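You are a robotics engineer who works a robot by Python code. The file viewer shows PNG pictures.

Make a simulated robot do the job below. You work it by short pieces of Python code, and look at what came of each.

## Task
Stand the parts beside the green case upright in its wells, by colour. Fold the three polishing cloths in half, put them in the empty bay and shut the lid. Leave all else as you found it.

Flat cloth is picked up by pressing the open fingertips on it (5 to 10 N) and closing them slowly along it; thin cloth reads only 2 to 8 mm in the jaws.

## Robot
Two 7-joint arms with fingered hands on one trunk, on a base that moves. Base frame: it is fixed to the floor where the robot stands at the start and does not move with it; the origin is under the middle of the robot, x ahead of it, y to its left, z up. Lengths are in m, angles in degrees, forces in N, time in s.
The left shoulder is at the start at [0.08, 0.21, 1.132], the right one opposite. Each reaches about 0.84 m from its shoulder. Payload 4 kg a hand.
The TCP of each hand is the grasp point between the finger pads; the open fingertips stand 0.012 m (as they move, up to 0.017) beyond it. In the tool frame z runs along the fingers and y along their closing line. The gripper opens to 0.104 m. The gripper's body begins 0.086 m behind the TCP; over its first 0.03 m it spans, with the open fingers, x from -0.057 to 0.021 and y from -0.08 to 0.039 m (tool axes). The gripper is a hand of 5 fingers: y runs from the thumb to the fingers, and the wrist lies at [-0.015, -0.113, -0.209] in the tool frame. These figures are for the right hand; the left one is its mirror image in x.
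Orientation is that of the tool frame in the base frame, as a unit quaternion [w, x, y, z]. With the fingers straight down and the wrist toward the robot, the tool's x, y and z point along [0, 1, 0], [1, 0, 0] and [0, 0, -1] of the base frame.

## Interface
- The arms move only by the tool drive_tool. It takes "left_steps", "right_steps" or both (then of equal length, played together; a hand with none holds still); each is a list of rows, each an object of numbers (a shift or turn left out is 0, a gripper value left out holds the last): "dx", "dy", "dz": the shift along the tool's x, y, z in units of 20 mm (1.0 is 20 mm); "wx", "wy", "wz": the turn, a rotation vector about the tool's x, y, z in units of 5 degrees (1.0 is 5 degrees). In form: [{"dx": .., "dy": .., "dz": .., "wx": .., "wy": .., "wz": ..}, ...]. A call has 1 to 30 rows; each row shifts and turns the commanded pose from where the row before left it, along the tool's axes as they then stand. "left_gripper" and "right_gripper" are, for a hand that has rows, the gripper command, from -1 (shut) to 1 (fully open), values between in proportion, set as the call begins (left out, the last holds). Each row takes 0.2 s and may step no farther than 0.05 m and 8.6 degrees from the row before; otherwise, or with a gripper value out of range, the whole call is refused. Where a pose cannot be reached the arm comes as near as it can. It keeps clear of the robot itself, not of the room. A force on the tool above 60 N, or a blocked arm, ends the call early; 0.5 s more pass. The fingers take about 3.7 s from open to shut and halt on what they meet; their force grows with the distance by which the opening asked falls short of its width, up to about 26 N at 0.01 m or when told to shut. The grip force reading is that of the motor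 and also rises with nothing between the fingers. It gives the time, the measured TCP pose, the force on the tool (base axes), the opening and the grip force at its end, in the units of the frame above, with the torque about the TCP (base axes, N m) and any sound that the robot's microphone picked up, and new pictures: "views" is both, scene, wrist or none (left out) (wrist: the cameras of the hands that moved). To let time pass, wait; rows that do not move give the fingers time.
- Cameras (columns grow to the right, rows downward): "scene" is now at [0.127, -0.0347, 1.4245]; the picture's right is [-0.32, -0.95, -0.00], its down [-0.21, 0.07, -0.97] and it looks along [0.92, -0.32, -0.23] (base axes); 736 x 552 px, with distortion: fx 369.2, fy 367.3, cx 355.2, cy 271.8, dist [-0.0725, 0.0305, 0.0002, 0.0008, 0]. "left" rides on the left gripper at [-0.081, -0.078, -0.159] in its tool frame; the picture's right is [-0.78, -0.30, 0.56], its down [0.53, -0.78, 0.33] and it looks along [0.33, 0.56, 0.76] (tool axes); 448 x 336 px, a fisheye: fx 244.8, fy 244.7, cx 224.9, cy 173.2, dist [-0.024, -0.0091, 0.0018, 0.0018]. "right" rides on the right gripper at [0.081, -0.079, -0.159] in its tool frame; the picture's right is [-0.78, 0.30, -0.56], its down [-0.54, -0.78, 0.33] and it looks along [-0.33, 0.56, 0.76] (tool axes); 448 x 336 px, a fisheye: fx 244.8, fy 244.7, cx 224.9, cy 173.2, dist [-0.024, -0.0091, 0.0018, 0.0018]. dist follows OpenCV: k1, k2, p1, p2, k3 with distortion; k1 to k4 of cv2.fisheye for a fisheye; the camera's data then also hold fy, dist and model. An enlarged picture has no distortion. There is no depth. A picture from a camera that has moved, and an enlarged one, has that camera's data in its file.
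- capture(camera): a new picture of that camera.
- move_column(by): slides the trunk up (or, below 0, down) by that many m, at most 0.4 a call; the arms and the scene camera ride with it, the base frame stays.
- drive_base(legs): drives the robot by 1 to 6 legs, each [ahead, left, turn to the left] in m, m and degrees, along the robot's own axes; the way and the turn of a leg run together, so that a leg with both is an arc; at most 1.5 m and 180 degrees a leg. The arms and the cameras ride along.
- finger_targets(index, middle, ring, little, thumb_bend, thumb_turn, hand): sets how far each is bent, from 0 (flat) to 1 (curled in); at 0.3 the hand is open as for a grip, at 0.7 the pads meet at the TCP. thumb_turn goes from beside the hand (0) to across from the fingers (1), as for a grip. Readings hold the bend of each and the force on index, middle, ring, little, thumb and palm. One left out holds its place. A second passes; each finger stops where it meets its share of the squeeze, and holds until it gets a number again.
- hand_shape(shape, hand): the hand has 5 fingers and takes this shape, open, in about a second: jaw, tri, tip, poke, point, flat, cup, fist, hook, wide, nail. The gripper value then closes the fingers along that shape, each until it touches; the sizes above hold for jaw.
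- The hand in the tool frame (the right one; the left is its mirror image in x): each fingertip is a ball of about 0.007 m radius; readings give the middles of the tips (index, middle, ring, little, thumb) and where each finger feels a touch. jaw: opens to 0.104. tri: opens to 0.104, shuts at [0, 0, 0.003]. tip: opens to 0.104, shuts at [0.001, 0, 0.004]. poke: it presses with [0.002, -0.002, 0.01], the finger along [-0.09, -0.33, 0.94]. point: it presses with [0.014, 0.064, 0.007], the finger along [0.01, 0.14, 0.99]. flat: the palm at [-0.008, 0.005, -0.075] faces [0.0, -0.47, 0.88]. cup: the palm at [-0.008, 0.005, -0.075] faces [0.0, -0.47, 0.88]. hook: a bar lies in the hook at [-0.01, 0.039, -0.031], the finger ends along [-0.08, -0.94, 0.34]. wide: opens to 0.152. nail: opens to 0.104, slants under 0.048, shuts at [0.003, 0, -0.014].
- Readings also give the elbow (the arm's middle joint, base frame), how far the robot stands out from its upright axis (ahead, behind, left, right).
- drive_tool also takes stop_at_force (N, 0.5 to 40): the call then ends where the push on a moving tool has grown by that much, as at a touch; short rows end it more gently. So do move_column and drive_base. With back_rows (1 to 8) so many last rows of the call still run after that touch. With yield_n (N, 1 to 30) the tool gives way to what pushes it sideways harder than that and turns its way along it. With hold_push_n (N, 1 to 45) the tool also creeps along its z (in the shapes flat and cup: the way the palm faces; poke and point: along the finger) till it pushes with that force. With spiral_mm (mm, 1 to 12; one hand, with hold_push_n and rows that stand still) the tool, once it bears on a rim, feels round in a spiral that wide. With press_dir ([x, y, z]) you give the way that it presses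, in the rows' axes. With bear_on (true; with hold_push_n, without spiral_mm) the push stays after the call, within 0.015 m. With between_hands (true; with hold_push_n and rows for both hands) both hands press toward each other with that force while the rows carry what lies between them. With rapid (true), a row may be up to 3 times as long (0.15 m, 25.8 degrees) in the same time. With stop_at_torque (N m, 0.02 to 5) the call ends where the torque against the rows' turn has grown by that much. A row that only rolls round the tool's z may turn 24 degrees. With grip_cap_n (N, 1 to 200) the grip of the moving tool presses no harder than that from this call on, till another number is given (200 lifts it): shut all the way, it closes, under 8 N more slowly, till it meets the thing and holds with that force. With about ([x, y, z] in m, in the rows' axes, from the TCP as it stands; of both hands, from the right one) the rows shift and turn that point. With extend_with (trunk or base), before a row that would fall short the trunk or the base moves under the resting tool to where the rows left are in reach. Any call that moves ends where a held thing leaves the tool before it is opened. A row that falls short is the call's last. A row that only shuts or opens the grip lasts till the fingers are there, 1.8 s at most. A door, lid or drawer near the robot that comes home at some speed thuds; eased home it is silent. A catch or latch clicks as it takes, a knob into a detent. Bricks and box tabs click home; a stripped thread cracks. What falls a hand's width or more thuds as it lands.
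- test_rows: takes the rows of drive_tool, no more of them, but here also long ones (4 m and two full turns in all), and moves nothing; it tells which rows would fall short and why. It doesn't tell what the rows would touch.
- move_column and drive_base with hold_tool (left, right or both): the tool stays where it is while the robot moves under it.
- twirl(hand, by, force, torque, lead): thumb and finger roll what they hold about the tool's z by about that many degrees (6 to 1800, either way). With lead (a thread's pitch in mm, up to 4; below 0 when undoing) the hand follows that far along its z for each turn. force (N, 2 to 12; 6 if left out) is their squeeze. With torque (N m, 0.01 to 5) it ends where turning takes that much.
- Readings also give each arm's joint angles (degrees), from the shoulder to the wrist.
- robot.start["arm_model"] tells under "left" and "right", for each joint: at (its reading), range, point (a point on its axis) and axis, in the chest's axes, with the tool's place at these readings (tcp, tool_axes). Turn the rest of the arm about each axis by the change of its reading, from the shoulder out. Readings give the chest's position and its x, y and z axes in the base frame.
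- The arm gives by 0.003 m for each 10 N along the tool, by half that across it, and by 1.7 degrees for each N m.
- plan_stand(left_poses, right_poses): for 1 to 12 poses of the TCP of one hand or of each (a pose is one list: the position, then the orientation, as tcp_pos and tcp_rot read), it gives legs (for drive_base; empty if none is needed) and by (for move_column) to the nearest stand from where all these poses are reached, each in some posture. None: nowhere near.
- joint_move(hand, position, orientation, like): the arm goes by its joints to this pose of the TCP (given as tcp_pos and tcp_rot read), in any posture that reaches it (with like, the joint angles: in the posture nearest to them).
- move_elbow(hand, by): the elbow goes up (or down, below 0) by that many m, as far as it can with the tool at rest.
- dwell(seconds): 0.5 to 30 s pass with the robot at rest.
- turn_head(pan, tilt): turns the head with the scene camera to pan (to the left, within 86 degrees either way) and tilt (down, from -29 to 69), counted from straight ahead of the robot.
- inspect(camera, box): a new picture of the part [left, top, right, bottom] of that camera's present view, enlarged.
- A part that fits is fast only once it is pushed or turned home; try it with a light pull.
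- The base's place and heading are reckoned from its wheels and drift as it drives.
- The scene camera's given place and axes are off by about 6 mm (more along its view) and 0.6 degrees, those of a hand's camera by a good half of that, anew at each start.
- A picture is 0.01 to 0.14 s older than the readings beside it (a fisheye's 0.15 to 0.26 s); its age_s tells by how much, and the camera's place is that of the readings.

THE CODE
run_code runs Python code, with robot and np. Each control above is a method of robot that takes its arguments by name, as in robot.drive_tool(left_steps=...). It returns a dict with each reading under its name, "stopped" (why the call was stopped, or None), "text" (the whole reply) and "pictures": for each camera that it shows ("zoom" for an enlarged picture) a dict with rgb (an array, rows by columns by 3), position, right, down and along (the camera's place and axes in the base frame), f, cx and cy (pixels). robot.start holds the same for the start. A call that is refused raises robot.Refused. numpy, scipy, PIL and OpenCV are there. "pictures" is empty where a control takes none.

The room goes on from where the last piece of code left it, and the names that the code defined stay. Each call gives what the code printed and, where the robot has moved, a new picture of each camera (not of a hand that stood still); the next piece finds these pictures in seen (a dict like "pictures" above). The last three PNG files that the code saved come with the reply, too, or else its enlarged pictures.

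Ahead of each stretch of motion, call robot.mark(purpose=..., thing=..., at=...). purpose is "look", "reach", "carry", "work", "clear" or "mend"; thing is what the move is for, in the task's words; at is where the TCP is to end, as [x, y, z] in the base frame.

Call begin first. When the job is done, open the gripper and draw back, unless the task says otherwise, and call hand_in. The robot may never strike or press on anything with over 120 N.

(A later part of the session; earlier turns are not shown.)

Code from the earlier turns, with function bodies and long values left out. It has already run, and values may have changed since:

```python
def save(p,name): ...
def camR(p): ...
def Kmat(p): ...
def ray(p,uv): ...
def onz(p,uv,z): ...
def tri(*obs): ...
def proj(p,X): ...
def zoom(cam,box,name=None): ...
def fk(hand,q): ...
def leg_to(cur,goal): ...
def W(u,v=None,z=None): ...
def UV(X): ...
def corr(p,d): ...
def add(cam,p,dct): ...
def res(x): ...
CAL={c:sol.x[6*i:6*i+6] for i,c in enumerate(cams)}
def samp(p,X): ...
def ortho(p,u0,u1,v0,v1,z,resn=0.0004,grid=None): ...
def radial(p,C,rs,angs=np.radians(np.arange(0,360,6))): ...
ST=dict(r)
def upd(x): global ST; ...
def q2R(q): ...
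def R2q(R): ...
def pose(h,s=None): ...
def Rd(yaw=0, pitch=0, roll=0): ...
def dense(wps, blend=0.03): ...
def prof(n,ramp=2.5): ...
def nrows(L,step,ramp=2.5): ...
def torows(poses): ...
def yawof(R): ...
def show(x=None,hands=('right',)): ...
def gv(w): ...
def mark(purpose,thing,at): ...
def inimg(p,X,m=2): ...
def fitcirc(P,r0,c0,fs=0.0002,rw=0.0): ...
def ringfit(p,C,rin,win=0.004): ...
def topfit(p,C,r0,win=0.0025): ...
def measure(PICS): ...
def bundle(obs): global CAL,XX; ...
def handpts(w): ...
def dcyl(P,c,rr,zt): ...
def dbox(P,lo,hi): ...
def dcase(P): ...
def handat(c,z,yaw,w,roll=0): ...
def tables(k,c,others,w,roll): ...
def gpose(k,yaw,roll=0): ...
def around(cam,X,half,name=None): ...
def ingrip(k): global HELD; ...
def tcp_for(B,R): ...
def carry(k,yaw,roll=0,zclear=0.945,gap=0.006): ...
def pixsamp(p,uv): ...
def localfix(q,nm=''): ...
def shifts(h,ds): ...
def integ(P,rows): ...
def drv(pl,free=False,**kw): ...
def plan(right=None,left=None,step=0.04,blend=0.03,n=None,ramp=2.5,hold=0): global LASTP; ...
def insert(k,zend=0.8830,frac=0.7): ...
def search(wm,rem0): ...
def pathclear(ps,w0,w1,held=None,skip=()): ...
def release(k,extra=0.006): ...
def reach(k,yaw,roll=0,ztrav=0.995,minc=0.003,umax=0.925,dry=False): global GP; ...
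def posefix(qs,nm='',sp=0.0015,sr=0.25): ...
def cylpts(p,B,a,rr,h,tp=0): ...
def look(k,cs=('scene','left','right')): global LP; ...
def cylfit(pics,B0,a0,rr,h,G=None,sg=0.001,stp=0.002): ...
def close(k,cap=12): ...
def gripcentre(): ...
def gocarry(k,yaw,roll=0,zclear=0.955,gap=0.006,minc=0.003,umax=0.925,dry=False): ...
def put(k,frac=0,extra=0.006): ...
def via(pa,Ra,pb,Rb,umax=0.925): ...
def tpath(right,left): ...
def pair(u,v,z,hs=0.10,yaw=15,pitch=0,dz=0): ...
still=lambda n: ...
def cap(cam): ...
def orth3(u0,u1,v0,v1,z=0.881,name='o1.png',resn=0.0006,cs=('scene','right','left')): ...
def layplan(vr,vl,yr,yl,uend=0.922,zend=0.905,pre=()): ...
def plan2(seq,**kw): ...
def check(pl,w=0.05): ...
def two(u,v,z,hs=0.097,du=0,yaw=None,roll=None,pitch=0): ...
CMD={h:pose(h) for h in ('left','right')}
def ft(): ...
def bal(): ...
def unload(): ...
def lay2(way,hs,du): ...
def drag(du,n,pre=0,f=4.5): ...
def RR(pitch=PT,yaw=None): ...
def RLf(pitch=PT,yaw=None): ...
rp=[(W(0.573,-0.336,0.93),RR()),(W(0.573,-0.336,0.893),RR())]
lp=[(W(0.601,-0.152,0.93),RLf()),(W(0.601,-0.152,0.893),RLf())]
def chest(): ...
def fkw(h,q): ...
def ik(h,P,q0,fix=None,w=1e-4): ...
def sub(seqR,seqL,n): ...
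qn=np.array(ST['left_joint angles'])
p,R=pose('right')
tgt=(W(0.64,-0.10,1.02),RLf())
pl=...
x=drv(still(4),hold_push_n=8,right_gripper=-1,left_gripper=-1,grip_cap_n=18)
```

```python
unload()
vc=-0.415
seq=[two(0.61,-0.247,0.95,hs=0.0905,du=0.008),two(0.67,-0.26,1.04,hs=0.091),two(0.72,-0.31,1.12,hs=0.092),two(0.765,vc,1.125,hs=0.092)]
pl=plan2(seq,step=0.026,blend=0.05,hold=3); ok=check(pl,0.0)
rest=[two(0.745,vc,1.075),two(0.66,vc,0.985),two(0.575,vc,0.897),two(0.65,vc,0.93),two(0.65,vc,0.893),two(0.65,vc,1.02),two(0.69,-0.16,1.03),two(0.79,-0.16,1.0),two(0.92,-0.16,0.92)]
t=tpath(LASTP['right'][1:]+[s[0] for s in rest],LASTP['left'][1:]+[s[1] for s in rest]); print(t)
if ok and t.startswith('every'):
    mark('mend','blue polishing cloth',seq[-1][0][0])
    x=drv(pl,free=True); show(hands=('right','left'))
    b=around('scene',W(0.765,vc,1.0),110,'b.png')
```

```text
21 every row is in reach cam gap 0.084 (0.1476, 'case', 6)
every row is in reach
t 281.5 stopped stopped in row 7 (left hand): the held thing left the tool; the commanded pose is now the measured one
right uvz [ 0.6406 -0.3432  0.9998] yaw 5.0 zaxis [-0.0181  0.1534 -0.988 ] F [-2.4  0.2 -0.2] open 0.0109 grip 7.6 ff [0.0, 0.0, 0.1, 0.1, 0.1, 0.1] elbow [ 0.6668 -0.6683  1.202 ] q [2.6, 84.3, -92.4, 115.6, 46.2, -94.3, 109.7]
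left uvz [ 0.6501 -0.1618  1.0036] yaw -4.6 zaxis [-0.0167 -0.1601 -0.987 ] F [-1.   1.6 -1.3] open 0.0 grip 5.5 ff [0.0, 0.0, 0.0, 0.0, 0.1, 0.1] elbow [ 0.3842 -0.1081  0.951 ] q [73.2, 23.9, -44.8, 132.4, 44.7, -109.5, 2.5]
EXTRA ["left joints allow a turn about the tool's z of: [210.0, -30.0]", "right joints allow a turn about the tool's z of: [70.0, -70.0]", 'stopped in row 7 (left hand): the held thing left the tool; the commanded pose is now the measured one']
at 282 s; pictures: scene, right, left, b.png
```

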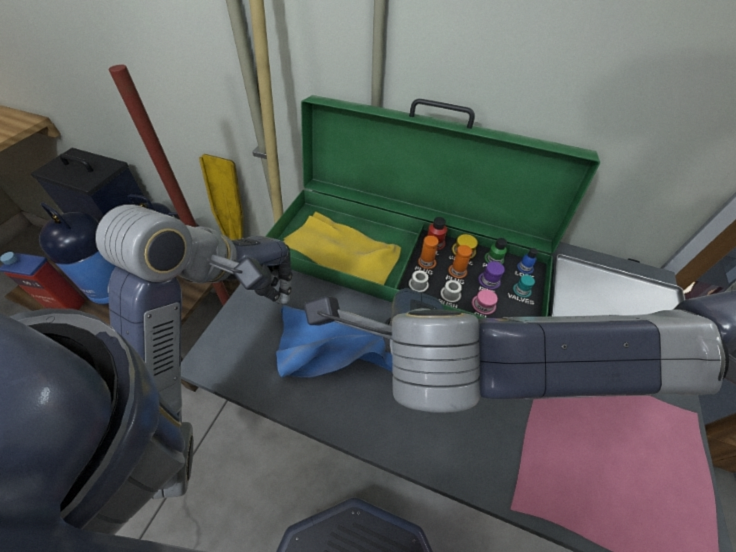

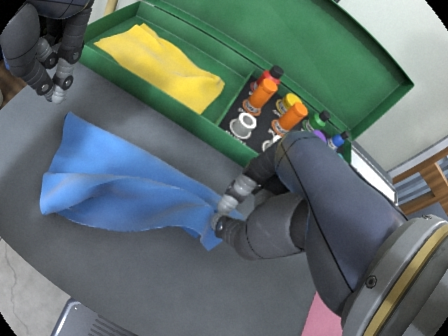

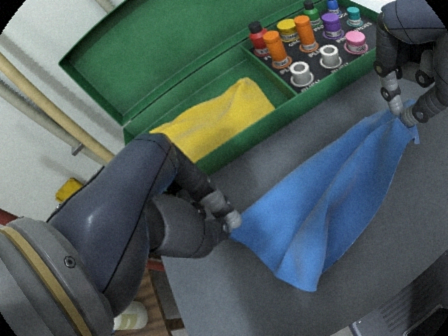

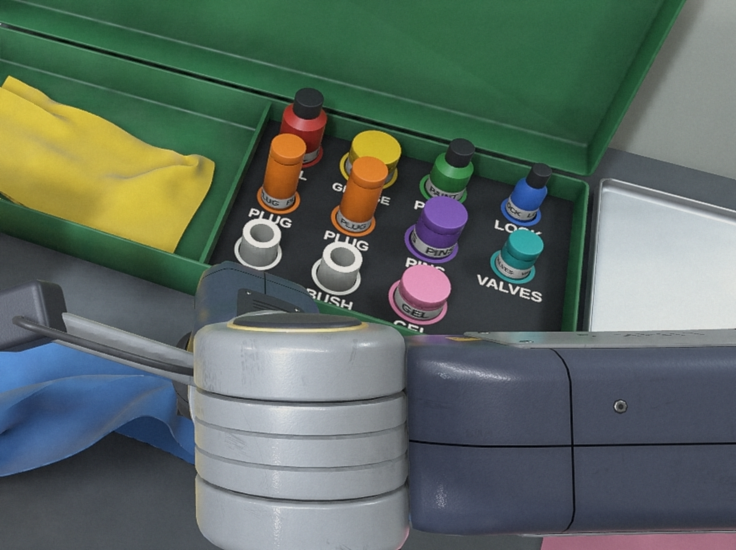

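```python
x=upd(robot.dwell(seconds=0.5)); show(hands=('right','left')); print(x['right_fingertips'],x['left_fingertips'])
a=corr(zoom('right',[25,90,245,270],'a.png'),CAL['right']); c=corr(zoom('left',[220,85,430,300],'c.png'),CAL['left']); b=around('scene',W(0.65,-0.23,0.92),70,'b.png')
```

```text
t 282.4 stopped None
right uvz [ 0.6403 -0.3432  1.    ] yaw 5.0 zaxis [-0.0181  0.1534 -0.988 ] F [-2.   0.2  0.3] open 0.0109 grip 8.5 ff [0.0, 0.1, 0.1, 0.0, 0.0, 0.1] elbow [ 0.6668 -0.6683  1.202 ] q [2.6, 84.3, -92.4, 115.6, 46.1, -94.3, 109.7]
left uvz [ 0.6497 -0.1615  1.0034] yaw -4.7 zaxis [-0.0137 -0.1625 -0.9866] F [-0.2  2.  -0.9] open 0.0 grip 3.0 ff [0.1, 0.0, 0.1, 0.0, 0.0, 0.0] elbow [ 0.3836 -0.1094  0.95  ] q [73.4, 23.6, -44.8, 132.4, 44.6, -109.3, 2.2]
EXTRA ['left_mean force: [0.58, 1.95, -0.81]', 'right_mean force: [-1.75, 0.94, 0.27]']
[[0.0008, 0.0125, 0.003], [-0.008, -0.003, -0.0587], [-0.0255, -0.0036, -0.0651], [-0.0374, -0.0047, -0.0706], [0.0006, -0.0026, 0.0008]] [[-0.0034, -0.001, 0.0031], [0.0088, -0.0046, -0.0528], [0.0253, -0.0065, -0.0613], [0.0353, -0.0067, -0.066], [0.0055, -0.0018, -0.0001]]
at 283 s; pictures: scene, a.png, c.png, b.png
```

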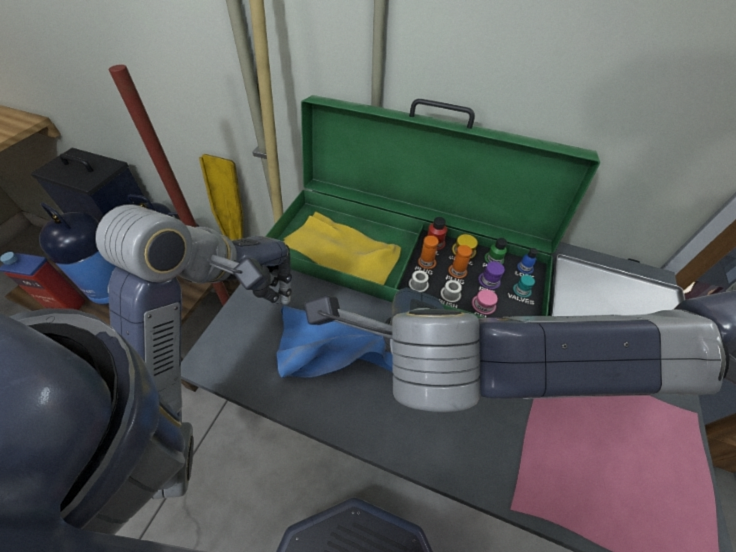

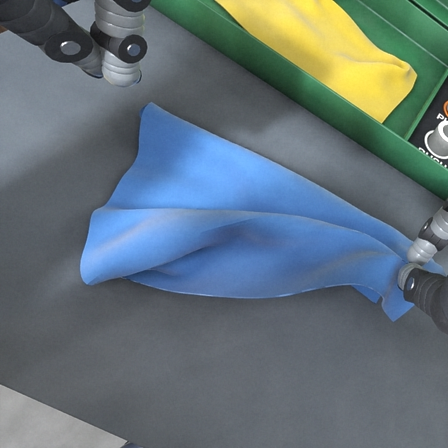

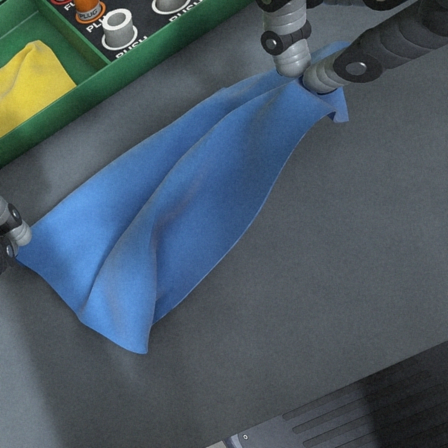

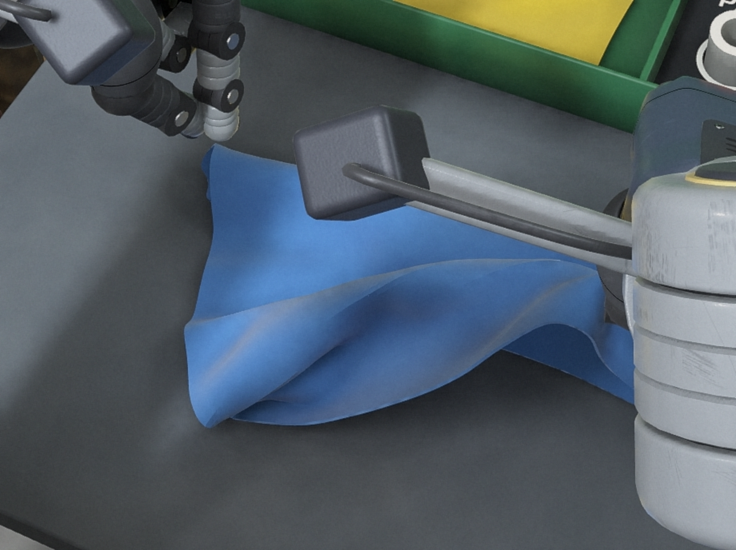

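```python
for k,o in {'roll tip':[(a,(88,284)),(c,(146,353)),(b,(208,427))],'ridge end':[(a,(95,211)),(c,(80,319)),(b,(186,326))],'far-left fold':[(a,(150,102)),(b,(214,144))],'edge emerges':[(a,(126,279)),(b,(233,418))]}.items():
    X,e=tri(*o); print(k,UV(X),e)
a2=around('right',W(0.60,-0.17,0.89),38,'a.png'); c2=around('left',W(0.60,-0.18,0.89),45,'c.png'); b2=around('scene',W(0.60,-0.18,0.89),28,'b.png')
```

```text
roll tip [ 0.5702 -0.1885  0.8951] [0.0004, 0.001, 0.0012]
ridge end [ 0.6092 -0.1553  0.8904] [0.0003, 0.0002, 0.0002]
far-left fold [ 0.6945 -0.1224  0.8987] [0.0002, 0.0002]
edge emerges [ 0.5835 -0.194   0.8787] [0.0022, 0.0022]
at 283 s; pictures: a.png, c.png, b.png
```

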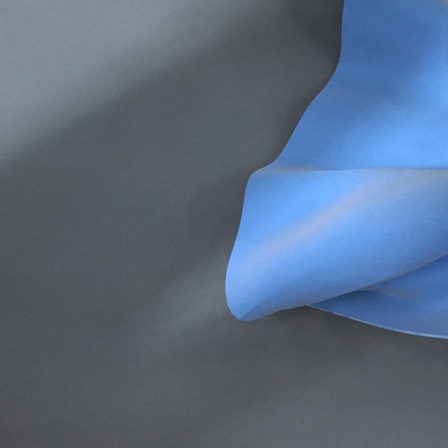

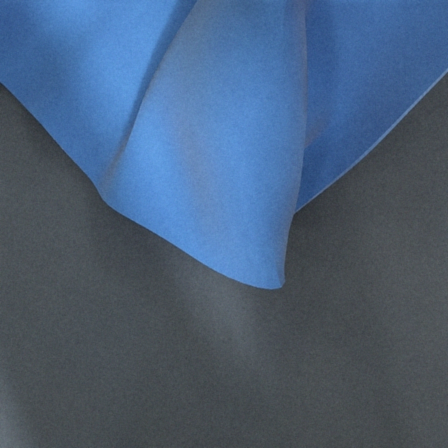

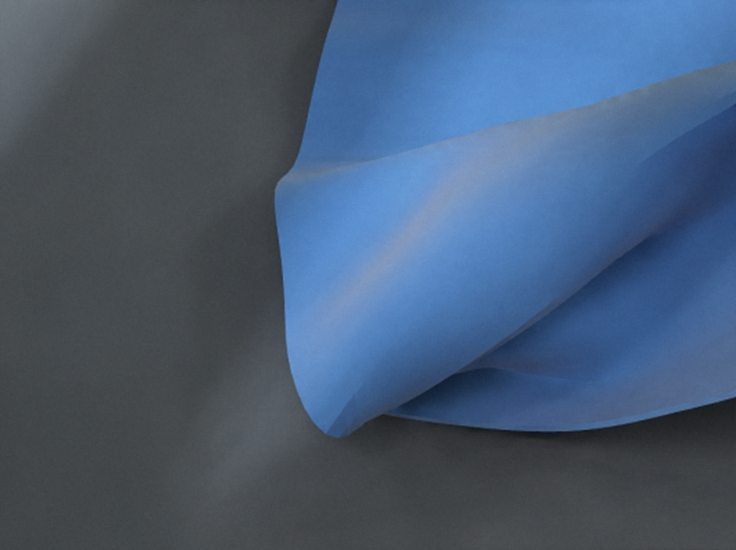

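```python
CMD={h:pose(h) for h in ('left','right')}
pl=plan(right=[(W(0.68,-0.37,1.10),RR()),(W(0.70,-0.44,1.19),RR())],step=0.02,blend=0.04,hold=5)
t=robot.test_rows(**pl)['text'].split('\n')[0]; print(len(pl['right_steps']),t)
if t.startswith('every'):
    mark('mend','blue polishing cloth',W(0.70,-0.44,1.19))
    x=drv(pl,free=True,grip_cap_n=10); show(hands=('right',)); print(x['right_fingertips'])
    b=around('scene',W(0.70,-0.42,1.03),110,'b.png'); a=around('right',W(0.70,-0.42,1.0),70,'a.png'); c=around('left',W(0.70,-0.42,0.97),70,'c.png')
```

```text
19 every row is in reach
right meas-cmd mm [ 0.2 -0.4  0. ] deg [ 0.07 -0.12 -0.01]
t 287.1 stopped None
right uvz [ 0.7002 -0.4404  1.19  ] yaw 5.0 zaxis [-0.0181  0.1534 -0.988 ] F [-0.3  1.4 -1.6] open 0.0084 grip 5.1 ff [0.0, 0.1, 0.1, 0.1, 0.0, 0.0] elbow [ 0.6271 -0.7785  1.293 ] q [25.6, 103.9, -60.0, 110.8, 77.9, -99.6, 81.6]
EXTRA ['left_mean force: [0.97, 1.74, -0.83]', 'right_mean force: [0.16, 1.38, -1.65]', "right joints allow a turn about the tool's z of: [30.0, -170.0]"]
[[0.0006, 0.0132, 0.0036], [-0.01, -0.0027, -0.0558], [-0.0247, -0.0054, -0.0648], [-0.0364, -0.0059, -0.0686], [-0.0005, -0.0029, 0.0022]]
at 289 s; pictures: scene, right, b.png, a.png, c.png
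```

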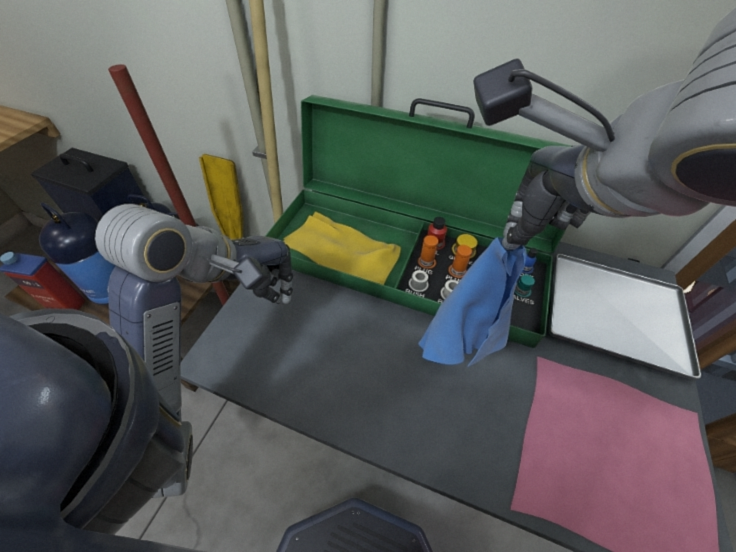

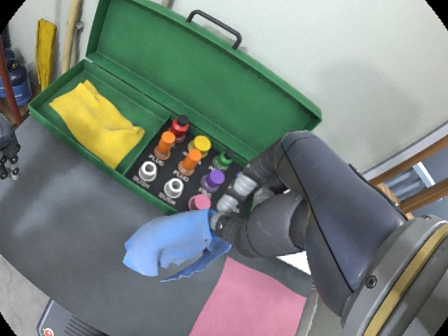

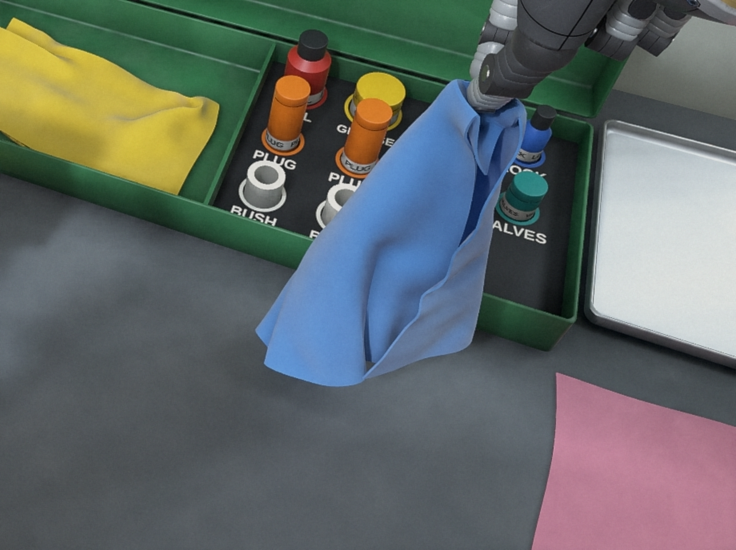

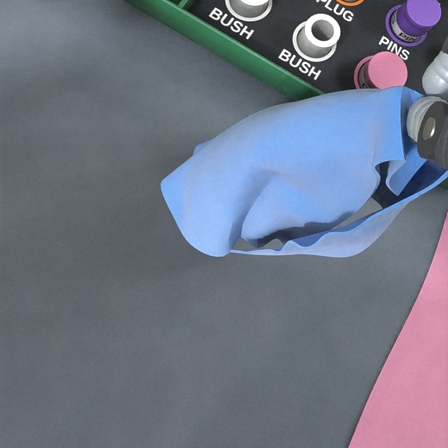

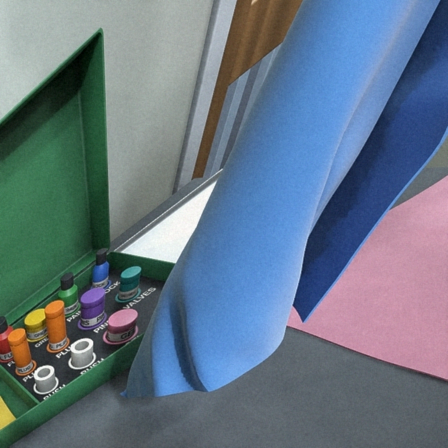

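```python
b=around('scene',W(0.68,-0.43,1.0),50,'b.png'); a=around('right',W(0.68,-0.43,1.0),45,'a.png'); c=around('left',W(0.68,-0.43,1.0),55,'c.png')
```

```text
at 294 s; pictures: b.png, a.png, c.png
```

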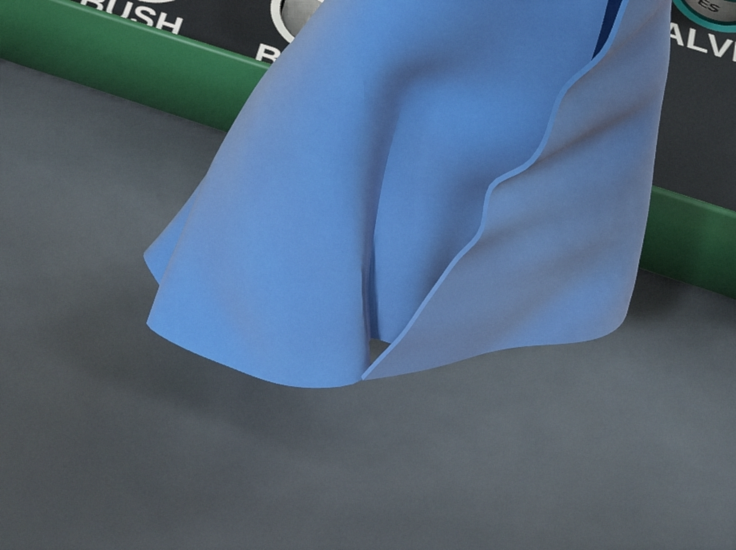

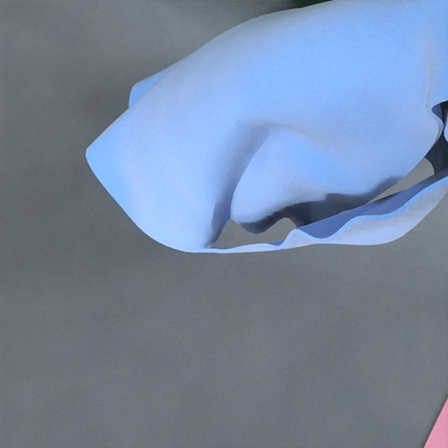

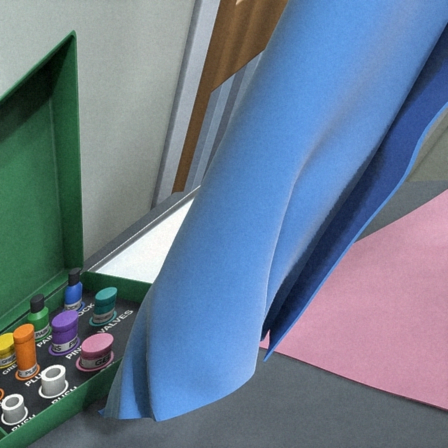

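```python
T={}
for k,o in {'corner':[(b,(363,379)),(a,(203,251)),(c,(266,360))],'bottom right':[(b,(622,328)),(a,(392,240))],'edge':[(b,(492,184)),(a,(297,231))],'lobe left':[(b,(147,323)),(a,(86,153)),(c,(158,421))],'lobe front':[(b,(345,385)),(a,(185,251)),(c,(252,378))],'lobe back':[(b,(144,258)),(a,(131,92)),(c,(102,413))]}.items():
    X,e=tri(*o); T[k]=UV(X); print(k,UV(X),e)
n=np.cross(T['bottom right']-T['corner'],T['edge']-T['corner']); print(n/np.linalg.norm(n))
```

```text
corner [ 0.6569 -0.4315  0.9892] [0.0053, 0.0055, 0.001]
bottom right [ 0.6901 -0.4899  0.9963] [0.0047, 0.0047]
edge [ 0.6641 -0.4417  1.0766] [0.0037, 0.0037]
lobe left [ 0.6684 -0.3764  0.9661] [0.0064, 0.0046, 0.004]
lobe front [ 0.656  -0.4272  0.9804] [0.0063, 0.006, 0.0004]
lobe back [ 0.7031 -0.3704  0.9505] [0.011, 0.0043, 0.015]
[-0.8693 -0.494   0.0144]
at 294 s; pictures: none, as the robot has not moved
```

```python
b=around('scene',W(0.68,-0.44,1.03),55,'b.png'); a=around('right',W(0.68,-0.44,1.03),45,'a.png'); c=around('left',W(0.68,-0.44,1.03),55,'c.png')
for yaw in (0,15,30):
  for ro in (35,50,65):
    R_=Rd(yaw,0,-ro); P_=W(0.663,-0.447,1.02); back=R_[:,2].copy(); back[2]=0; back/=np.linalg.norm(back)
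    print(yaw,ro,tpath(None,[(W(0.65,-0.25,1.02),Rd(yaw/2,0,-ro/2)),(P_-back*0.07,R_),(P_,R_)])[:150])
```

```text
0 35 every row is in reach
0 50 every row is in reach
0 65 every row is in reach
15 35 every row is in reach
15 50 every row is in reach
15 65 every row is in reach
30 35 left hand would fall short: row 2, 3 (row 2: the arm would meet the robot's body; short by 0.121 m and 20.0 degrees; another posture of the arm reache
30 50 left hand would fall short: row 2, 3 (row 2: the arm would meet the robot's body; short by 0.128 m and 27.0 degrees; another posture of the arm reache
30 65 left hand would fall short: row 2, 3 (row 2: the arm would meet the robot's body; short by 0.12 m and 31.0 degrees; another posture of the arm reaches
at 298 s; pictures: scene, b.png, a.png, c.png
```

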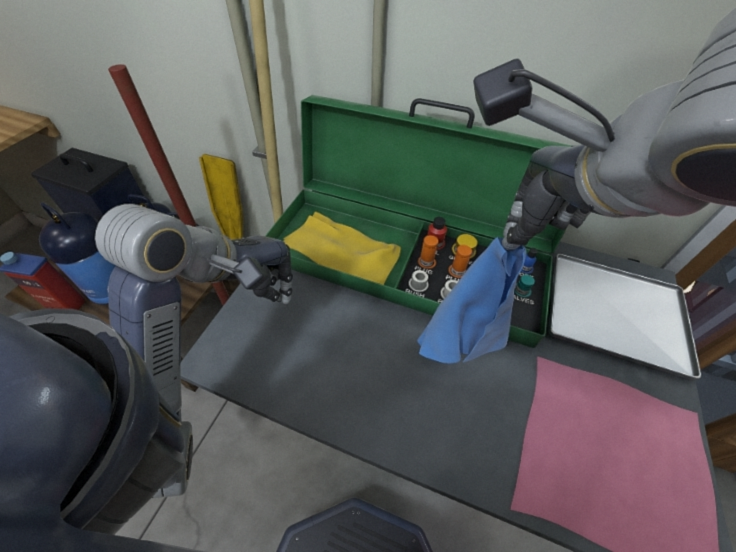

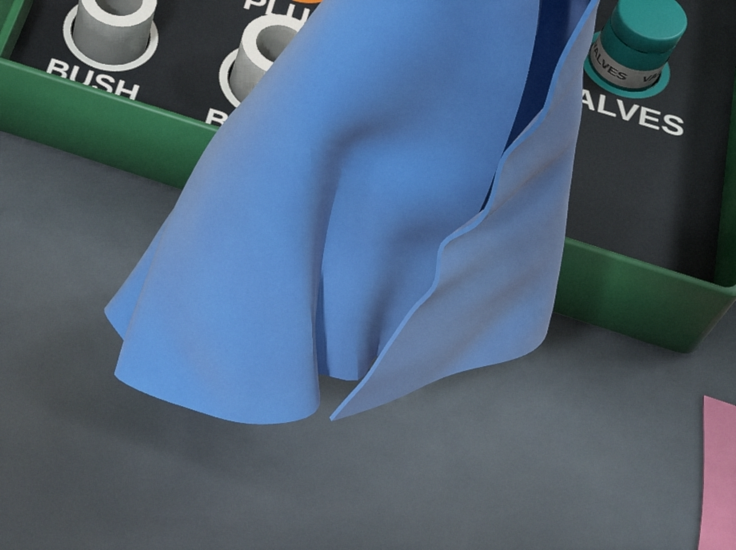

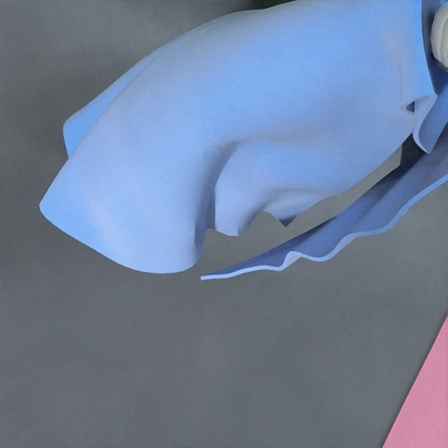

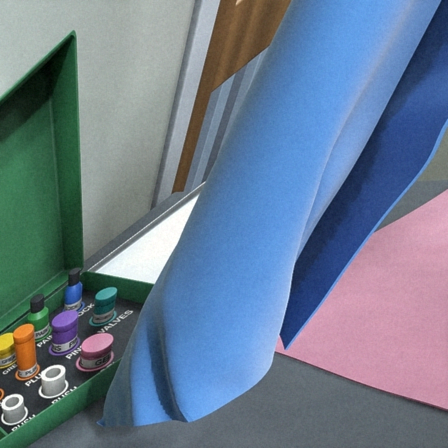

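```python
for yaw,ro in ((-90,50),(-90,35),(-100,45),(-75,45)):
    R_=Rd(yaw,0,ro); P_=W(0.695,-0.44,0.99)
    L=[(W(0.645,-0.28,1.0),Rd(yaw/2,0,ro/2-4)),(P_-W(0.06,0,-0.01),R_),(P_,R_),(W(0.72,-0.38,1.05),Rd(-60,0,20)),(W(0.76,-0.32,1.12),Rd(-30,0,0)),(W(0.67,-0.32,1.0),Rd(-20,0,0)),(W(0.575,-0.32,0.90),Rd(-20,0,-5))]
    Rq=[(W(0.725,-0.44,1.165),RR())]*3+[(W(0.74,-0.48,1.15),RR()),(W(0.76,-0.51,1.12),RR()),(W(0.67,-0.51,1.0),RR()),(W(0.575,-0.51,0.90),RR())]
    print(yaw,ro,tpath(Rq,L)[:300])
```

```text
-90 50 every row is in reach
-90 35 every row is in reach
-100 45 every row is in reach
-75 45 every row is in reach
at 298 s; pictures: scene
```

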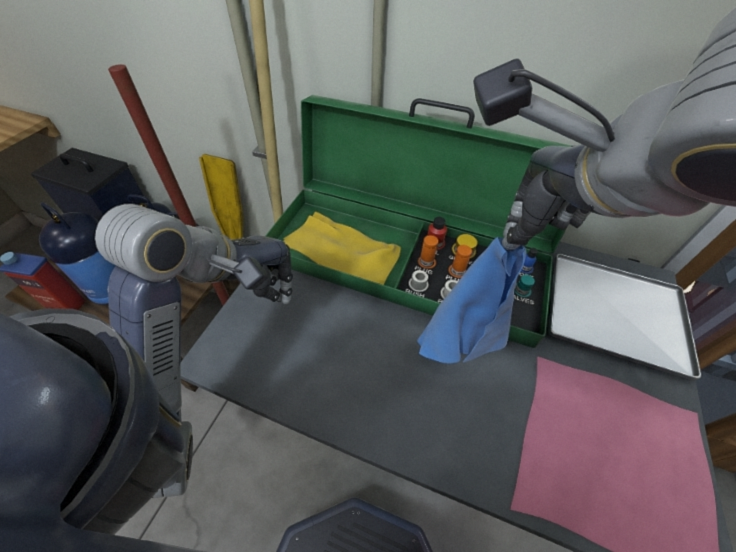

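```python
show()
```

```text
t 287.1 stopped None
right uvz [ 0.7002 -0.4404  1.19  ] yaw 5.0 zaxis [-0.0181  0.1534 -0.988 ] F [-0.3  1.4 -1.6] open 0.0084 grip 5.1 ff [0.0, 0.1, 0.1, 0.1, 0.0, 0.0] elbow [ 0.6271 -0.7785  1.293 ] q [25.6, 103.9, -60.0, 110.8, 77.9, -99.6, 81.6]
EXTRA ['left_mean force: [0.97, 1.74, -0.83]', 'right_mean force: [0.16, 1.38, -1.65]', "right joints allow a turn about the tool's z of: [30.0, -170.0]"]
at 298 s; pictures: none, as the robot has not moved
```

```python
show(hands=('right','left'))
p=cap('scene'); save(p['rgb'],'a.png')
zs=around('scene',W(0.69,-0.44,1.03),110,'b.png')
p=cap('left'); save(p['rgb'],'c.png')
```

```text
t 287.1 stopped None
right uvz [ 0.7002 -0.4404  1.19  ] yaw 5.0 zaxis [-0.0181  0.1534 -0.988 ] F [-0.3  1.4 -1.6] open 0.0084 grip 5.1 ff [0.0, 0.1, 0.1, 0.1, 0.0, 0.0] elbow [ 0.6271 -0.7785  1.293 ] q [25.6, 103.9, -60.0, 110.8, 77.9, -99.6, 81.6]
left uvz [ 0.6497 -0.1622  1.004 ] yaw -4.7 zaxis [-0.0137 -0.1625 -0.9866] F [ 0.3  2.  -0.7] open 0.0 grip 2.5 ff [0.0, 0.0, 0.0, 0.0, 0.0, 0.1] elbow [ 0.3845 -0.1091  0.95  ] q [73.2, 23.9, -44.7, 132.5, 44.8, -109.5, 2.5]
EXTRA ['left_mean force: [0.97, 1.74, -0.83]', 'right_mean force: [0.16, 1.38, -1.65]', "right joints allow a turn about the tool's z of: [30.0, -170.0]"]
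at 298 s; pictures: a.png, b.png, c.png
```

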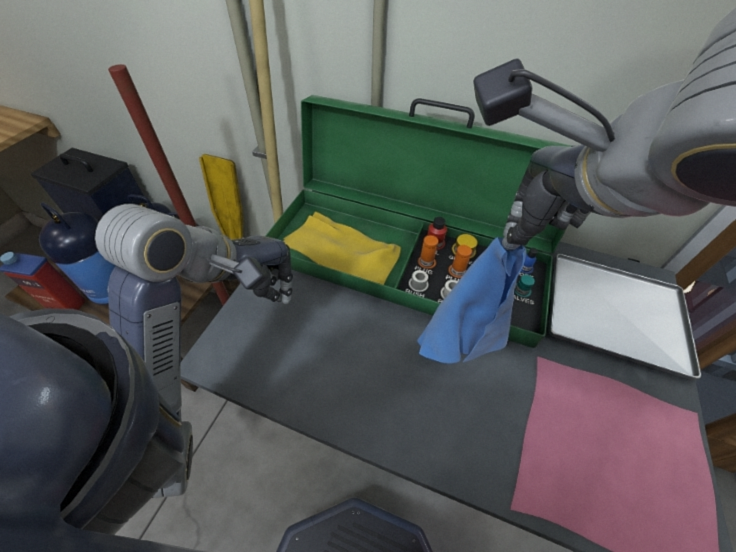

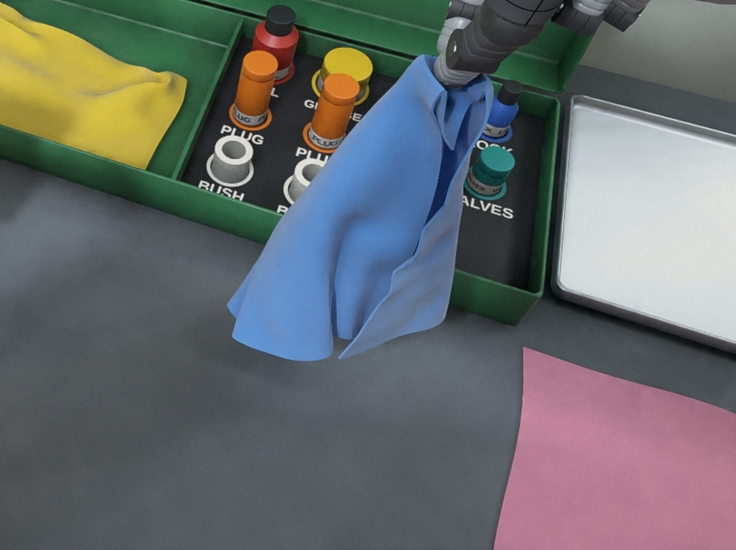

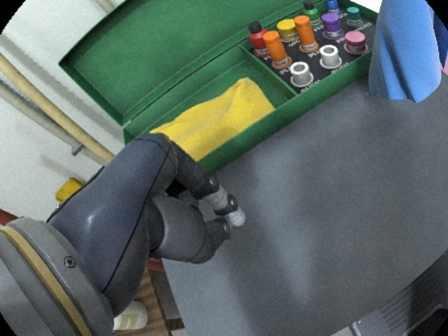

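```python
CMD['left']=pose('left')
mark('mend','blue polishing cloth',W(0.635,-0.44,1.0))
pl=plan(right=[(W(0.725,-0.44,1.167),RR())],left=[(W(0.645,-0.28,1.0),Rd(-45,0,20)),(W(0.632,-0.43,1.0),Rd(-90,0,50))],step=0.025,hold=3)
ok=check(pl)
if ok:
    drv(pl,free=True,left_gripper=gv(0.03))
    show(hands=('right','left'))
    zs=around('scene',W(0.69,-0.44,1.0),70,'a.png')
    zl=around('left',W(0.69,-0.44,0.99),80,'b.png')
    zr=around('right',W(0.69,-0.44,0.99),80,'c.png')
```

```text
30 every row is in reach cam gap 0.255 (0.2327, 'or1', 26)
left meas-cmd mm [ 0.6  0.3 -0.5] deg [ 0.16 -0.41 -0.13]
right meas-cmd mm [-0.8  0.1  0.8] deg [ 0.07 -0.12 -0.01]
t 304.5 stopped None
right uvz [ 0.7242 -0.4399  1.1678] yaw 5.0 zaxis [-0.0181  0.1534 -0.988 ] F [-0.8  1.  -0.6] open 0.0084 grip 4.4 ff [0.1, 0.0, 0.0, 0.0, 0.0, 0.0] elbow [ 0.629 -0.781  1.276] q [25.9, 100.3, -64.3, 109.2, 73.2, -95.7, 79.0]
left uvz [ 0.6326 -0.4297  0.9995] yaw -89.8 zaxis [ 0.7614  0.0028 -0.6483] F [-0.6 -1.5 -2. ] open 0.0332 grip 0.0 ff [0.0, 0.1, 0.0, 0.0, 0.0, 0.0] elbow [ 0.428  -0.0794  0.971 ] q [59.0, 28.3, -113.6, 139.0, 3.3, -70.1, -35.8]
EXTRA ['left_mean force: [-0.85, -1.24, -2.38]', 'right_mean force: [-0.4, 1.21, -0.55]', "left joints allow a turn about the tool's z of: [210.0, -250.0]", "right joints allow a turn about the tool's z of: [50.0, -170.0]"]
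at 304 s; pictures: scene, right, left, a.png, b.png, c.png
```

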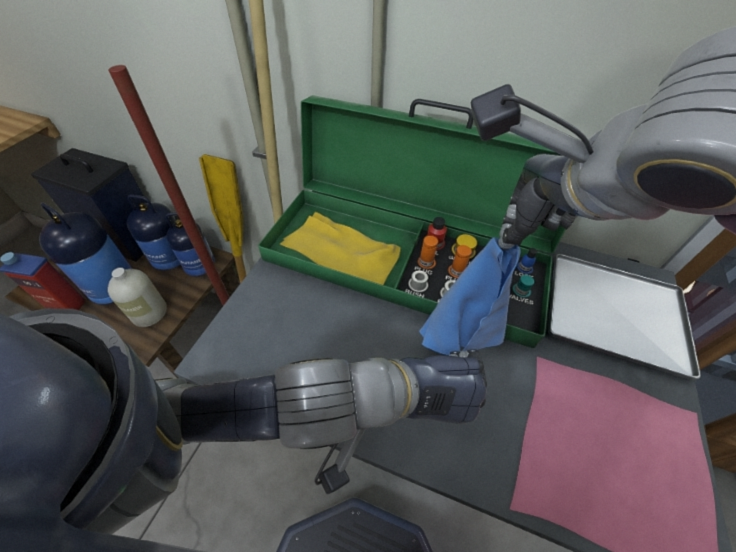

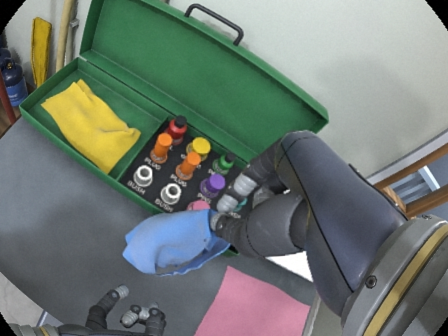

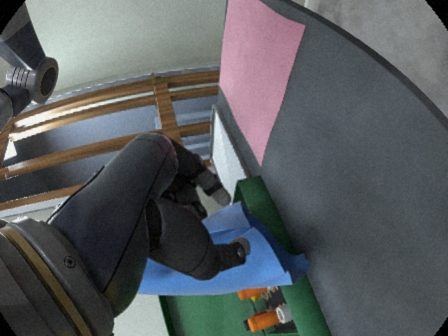

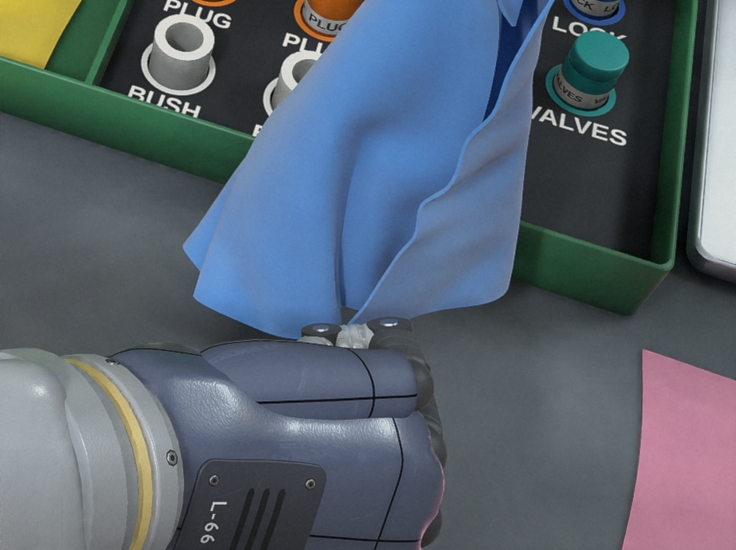

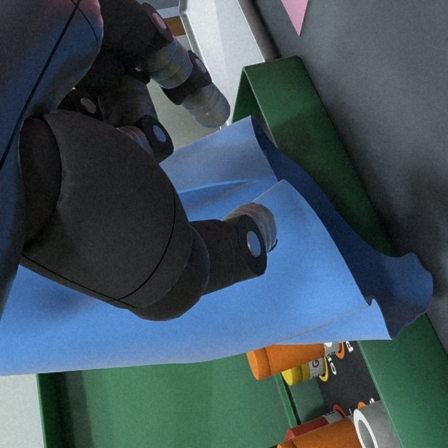

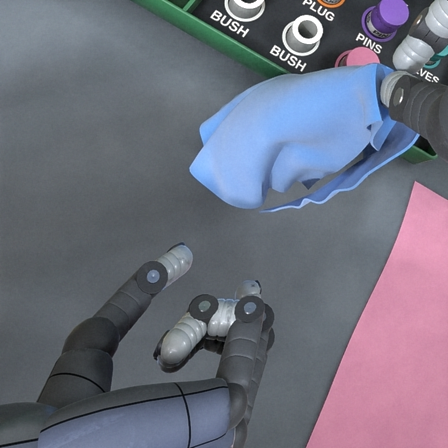

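```python
for nm,o in {'corner':((zl,(283,181)),(zr,(262,210))),'corner+s':((zl,(283,181)),(zr,(262,210)),(zs,(350,322))),'fold':((zl,(250,117)),(zs,(505,293))),'fold+r':((zl,(250,117)),(zs,(505,293)),(zr,(325,203))),
   'edge kink':((zs,(415,232)),(zr,(302,207))), 'lobeL':((zs,(195,295)),(zr,(190,168)))}.items():
    X,r=tri(*o); print(nm,UV(X),r)
print({k:ST[k] for k in ST if k.startswith('left') and ('tip' in k or 'bend' in k)})
zr2=around('right',W(0.685,-0.445,0.97),35,'a.png')
zl2=around('left',W(0.685,-0.445,0.97),35,'b.png')
zs2=around('scene',W(0.685,-0.445,0.98),30,'c.png')
```

```text
corner [ 0.6827 -0.4392  0.9645] [0.0022, 0.0022]
corner+s [ 0.6852 -0.4405  0.9652] [0.0031, 0.0034, 0.004]
fold [ 0.7357 -0.4985  0.9504] [0.001, 0.001]
fold+r [ 0.7141 -0.4876  0.9622] [0.0047, 0.0135, 0.0103]
edge kink [ 0.6846 -0.4493  1.0439] [0.0006, 0.0006]
lobeL [ 0.6852 -0.3834  0.9519] [0.0, 0.0]
{'left_bend': [0.58, 0.93, 0.95, 0.96, 0.57, 1.0], 'left_fingertips': [[-0.0002, 0.0223, 0.0037], [0.0077, -0.0027, -0.0472], [0.0257, -0.0064, -0.0547], [0.036, -0.0079, -0.062], [0.0003, -0.0232, 0.0034]]}
at 304 s; pictures: a.png, b.png, c.png
```

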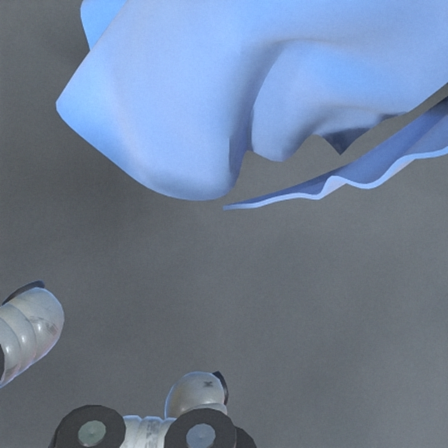

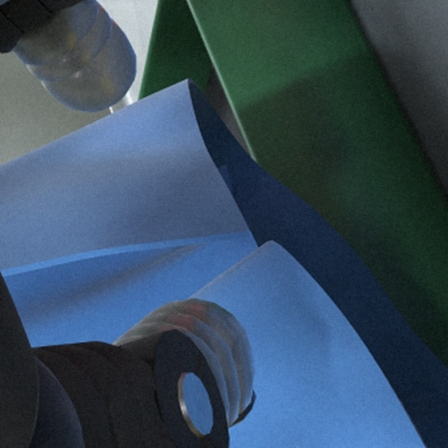

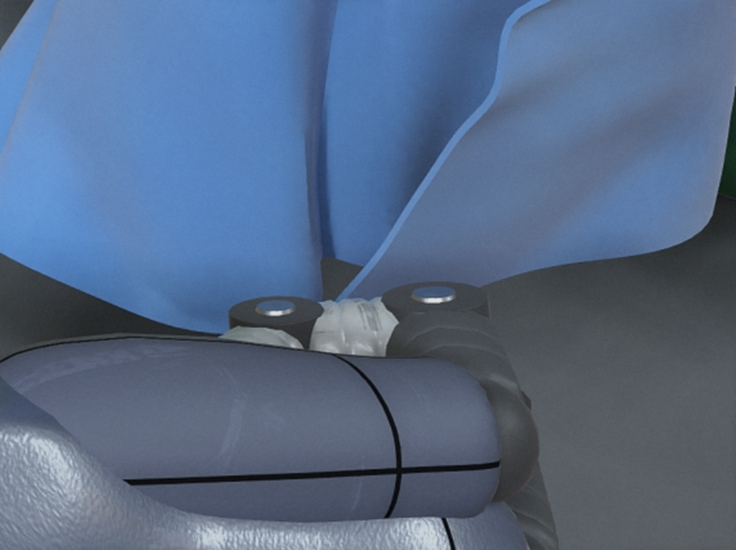

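```python
print('camR',UV(zr2['position']),'camL',UV(zl2['position']),'camS',UV(zs2['position']))
for nm,px in {'lobeL':(57,103),'lobe front':(160,195),'lobe f2':(200,199),'lobe fr':(232,188),'crease':(248,150),'inner':(282,160),'inner2':(318,135),'corner':(224,207),'flap':(300,188),'flap2':(380,150)}.items():
    print(nm,[UV(onz(zr2,px,z)).round(4) for z in (0.955,0.965)])
for nm,o in {'crease':((zr2,(248,150)),(zs2,(323,258))),'kink1':((zr2,(318,197)),(zs2,(462,135))),'kink2':((zr2,(370,186)),(zs2,(515,15))),'lobe':((zr2,(215,197)),(zl2,(272,241)))}.items():
    X,r=tri(*o); print(nm,UV(X),r)
# right edge: intersect scene rays with the plane seen by the right camera
def raycurve(pa,pxa,pb,poly):
    o,d=ray(pa,pxa); best=None
    poly=np.array(poly,float); pts=np.vstack([np.linspace(poly[i],poly[i+1],30) for i in range(len(poly)-1)])
    ts=np.linspace(0.1,0.8,1400); P=o+ts[:,None]*d; uv=proj(pb,P)
    D=np.linalg.norm(uv[:,None]-pts[None],axis=2).min(1); i=D.argmin(); return UV(P[i]).round(4),round(D[i],1)
edge=[(224,207),(256,205),(280,198),(300,196),(318,197),(335,181),(352,184),(372,185),(400,160),(447,151)]
for px in [(340,298),(375,262),(410,208),(440,160),(462,135),(495,95),(505,35)]:
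    print(px,raycurve(zs2,px,zr2,edge))
```

```text
camR [ 0.6436 -0.391   1.3366] camL [ 0.4573 -0.354   1.04  ] camS [ 0.391  -0.3965  1.4627]
lobeL [array([ 0.6848, -0.3833,  0.955 ]), array([ 0.6838, -0.3835,  0.965 ])]
lobe front [array([ 0.6764, -0.4231,  0.955 ]), array([ 0.6755, -0.4222,  0.965 ])]
lobe f2 [array([ 0.6803, -0.434 ,  0.955 ]), array([ 0.6794, -0.4329,  0.965 ])]
lobe fr [array([ 0.6869, -0.4408,  0.955 ]), array([ 0.6858, -0.4395,  0.965 ])]
crease [array([ 0.6982, -0.4394,  0.955 ]), array([ 0.6967, -0.4382,  0.965 ])]
inner [array([ 0.7003, -0.4503,  0.955 ]), array([ 0.6988, -0.4487,  0.965 ])]
inner2 [array([ 0.7116, -0.4567,  0.955 ]), array([ 0.7098, -0.4549,  0.965 ])]
corner [array([ 0.6815, -0.4415,  0.955 ]), array([ 0.6805, -0.4402,  0.965 ])]
flap [array([ 0.6958, -0.4594,  0.955 ]), array([ 0.6944, -0.4576,  0.965 ])]
flap2 [array([ 0.7166, -0.477 ,  0.955 ]), array([ 0.7147, -0.4747,  0.965 ])]
crease [ 0.6974 -0.4386  0.9605] [0.0001, 0.0001]
kink1 [ 0.6858 -0.4498  1.027 ] [0.0019, 0.0019]
kink2 [ 0.6882 -0.4513  1.0583] [0.004, 0.004]
lobe [ 0.6816 -0.4368  0.9643] [0.0003, 0.0003]
(340, 298) (array([ 0.6805, -0.4412,  0.9781]), np.float64(0.5))
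(375, 262) (array([ 0.6817, -0.4439,  0.9902]), np.float64(0.3))
(410, 208) (array([ 0.6832, -0.4454,  1.0061]), np.float64(0.1))
(440, 160) (array([ 0.684 , -0.4464,  1.0205]), np.float64(0.5))
(462, 135) (array([ 0.6844, -0.4477,  1.0282]), np.float64(0.3))
(495, 95) (array([ 0.6854, -0.4496,  1.0395]), np.float64(0.1))
(505, 35) (array([ 0.6846, -0.447 ,  1.0559]), np.float64(0.3))
at 304 s; pictures: none, as the robot has not moved
```

```python
mark('mend','blue polishing cloth',W(0.6924,-0.4774,0.995))
Rg=Rd(-100,0,50)
pl=plan(left=[(W(0.655,-0.4525,0.996),Rd(-97,0,50)),(W(0.6744,-0.4544,0.995),Rg),(W(0.6844,-0.4624,0.995),Rg),(W(0.6924,-0.4774,0.995),Rg)],step=0.008,blend=0.005,hold=3)
print(len(pl['left_steps']),robot.test_rows(**pl)['text'][:200])
drv(pl,free=True)
show(hands=('left',))
zr=around('right',W(0.695,-0.46,0.99),45,'a.png')
zl=around('left',W(0.695,-0.46,0.99),60,'b.png')
zs=around('scene',W(0.695,-0.46,1.0),50,'c.png')
```

```text
17 every row is in reach
left fingertips at the last pose, as now bent (base frame): [[0.479, -0.706, 0.993], [0.462, -0.667, 1.031], [0.468, -0.666, 1.05], [0.47, -0.666, 1.063], [0.501, -0.666, 0.993]]
left meas-cmd mm [ 0.1  0.5 -0.2] deg [ 0.14 -0.18 -0.02]
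t 307.9 stopped None
left uvz [ 0.6925 -0.4769  0.9948] yaw -99.9 zaxis [ 0.7528 -0.1303 -0.6452] F [-0.1 -0.7 -2.6] open 0.0332 grip 0.1 ff [0.0, 0.0, 0.0, 0.1, 0.0, 0.0] elbow [ 0.4894 -0.0932  0.986 ] q [38.4, 35.2, -87.4, 124.0, 25.2, -61.6, -47.0]
EXTRA ['left_mean force: [-0.1, -0.53, -2.43]', 'right_mean force: [-0.34, 1.33, -0.55]', "left joints allow a turn about the tool's z of: [230.0, -270.0]"]
at 308 s; pictures: scene, left, a.png, b.png, c.png
```

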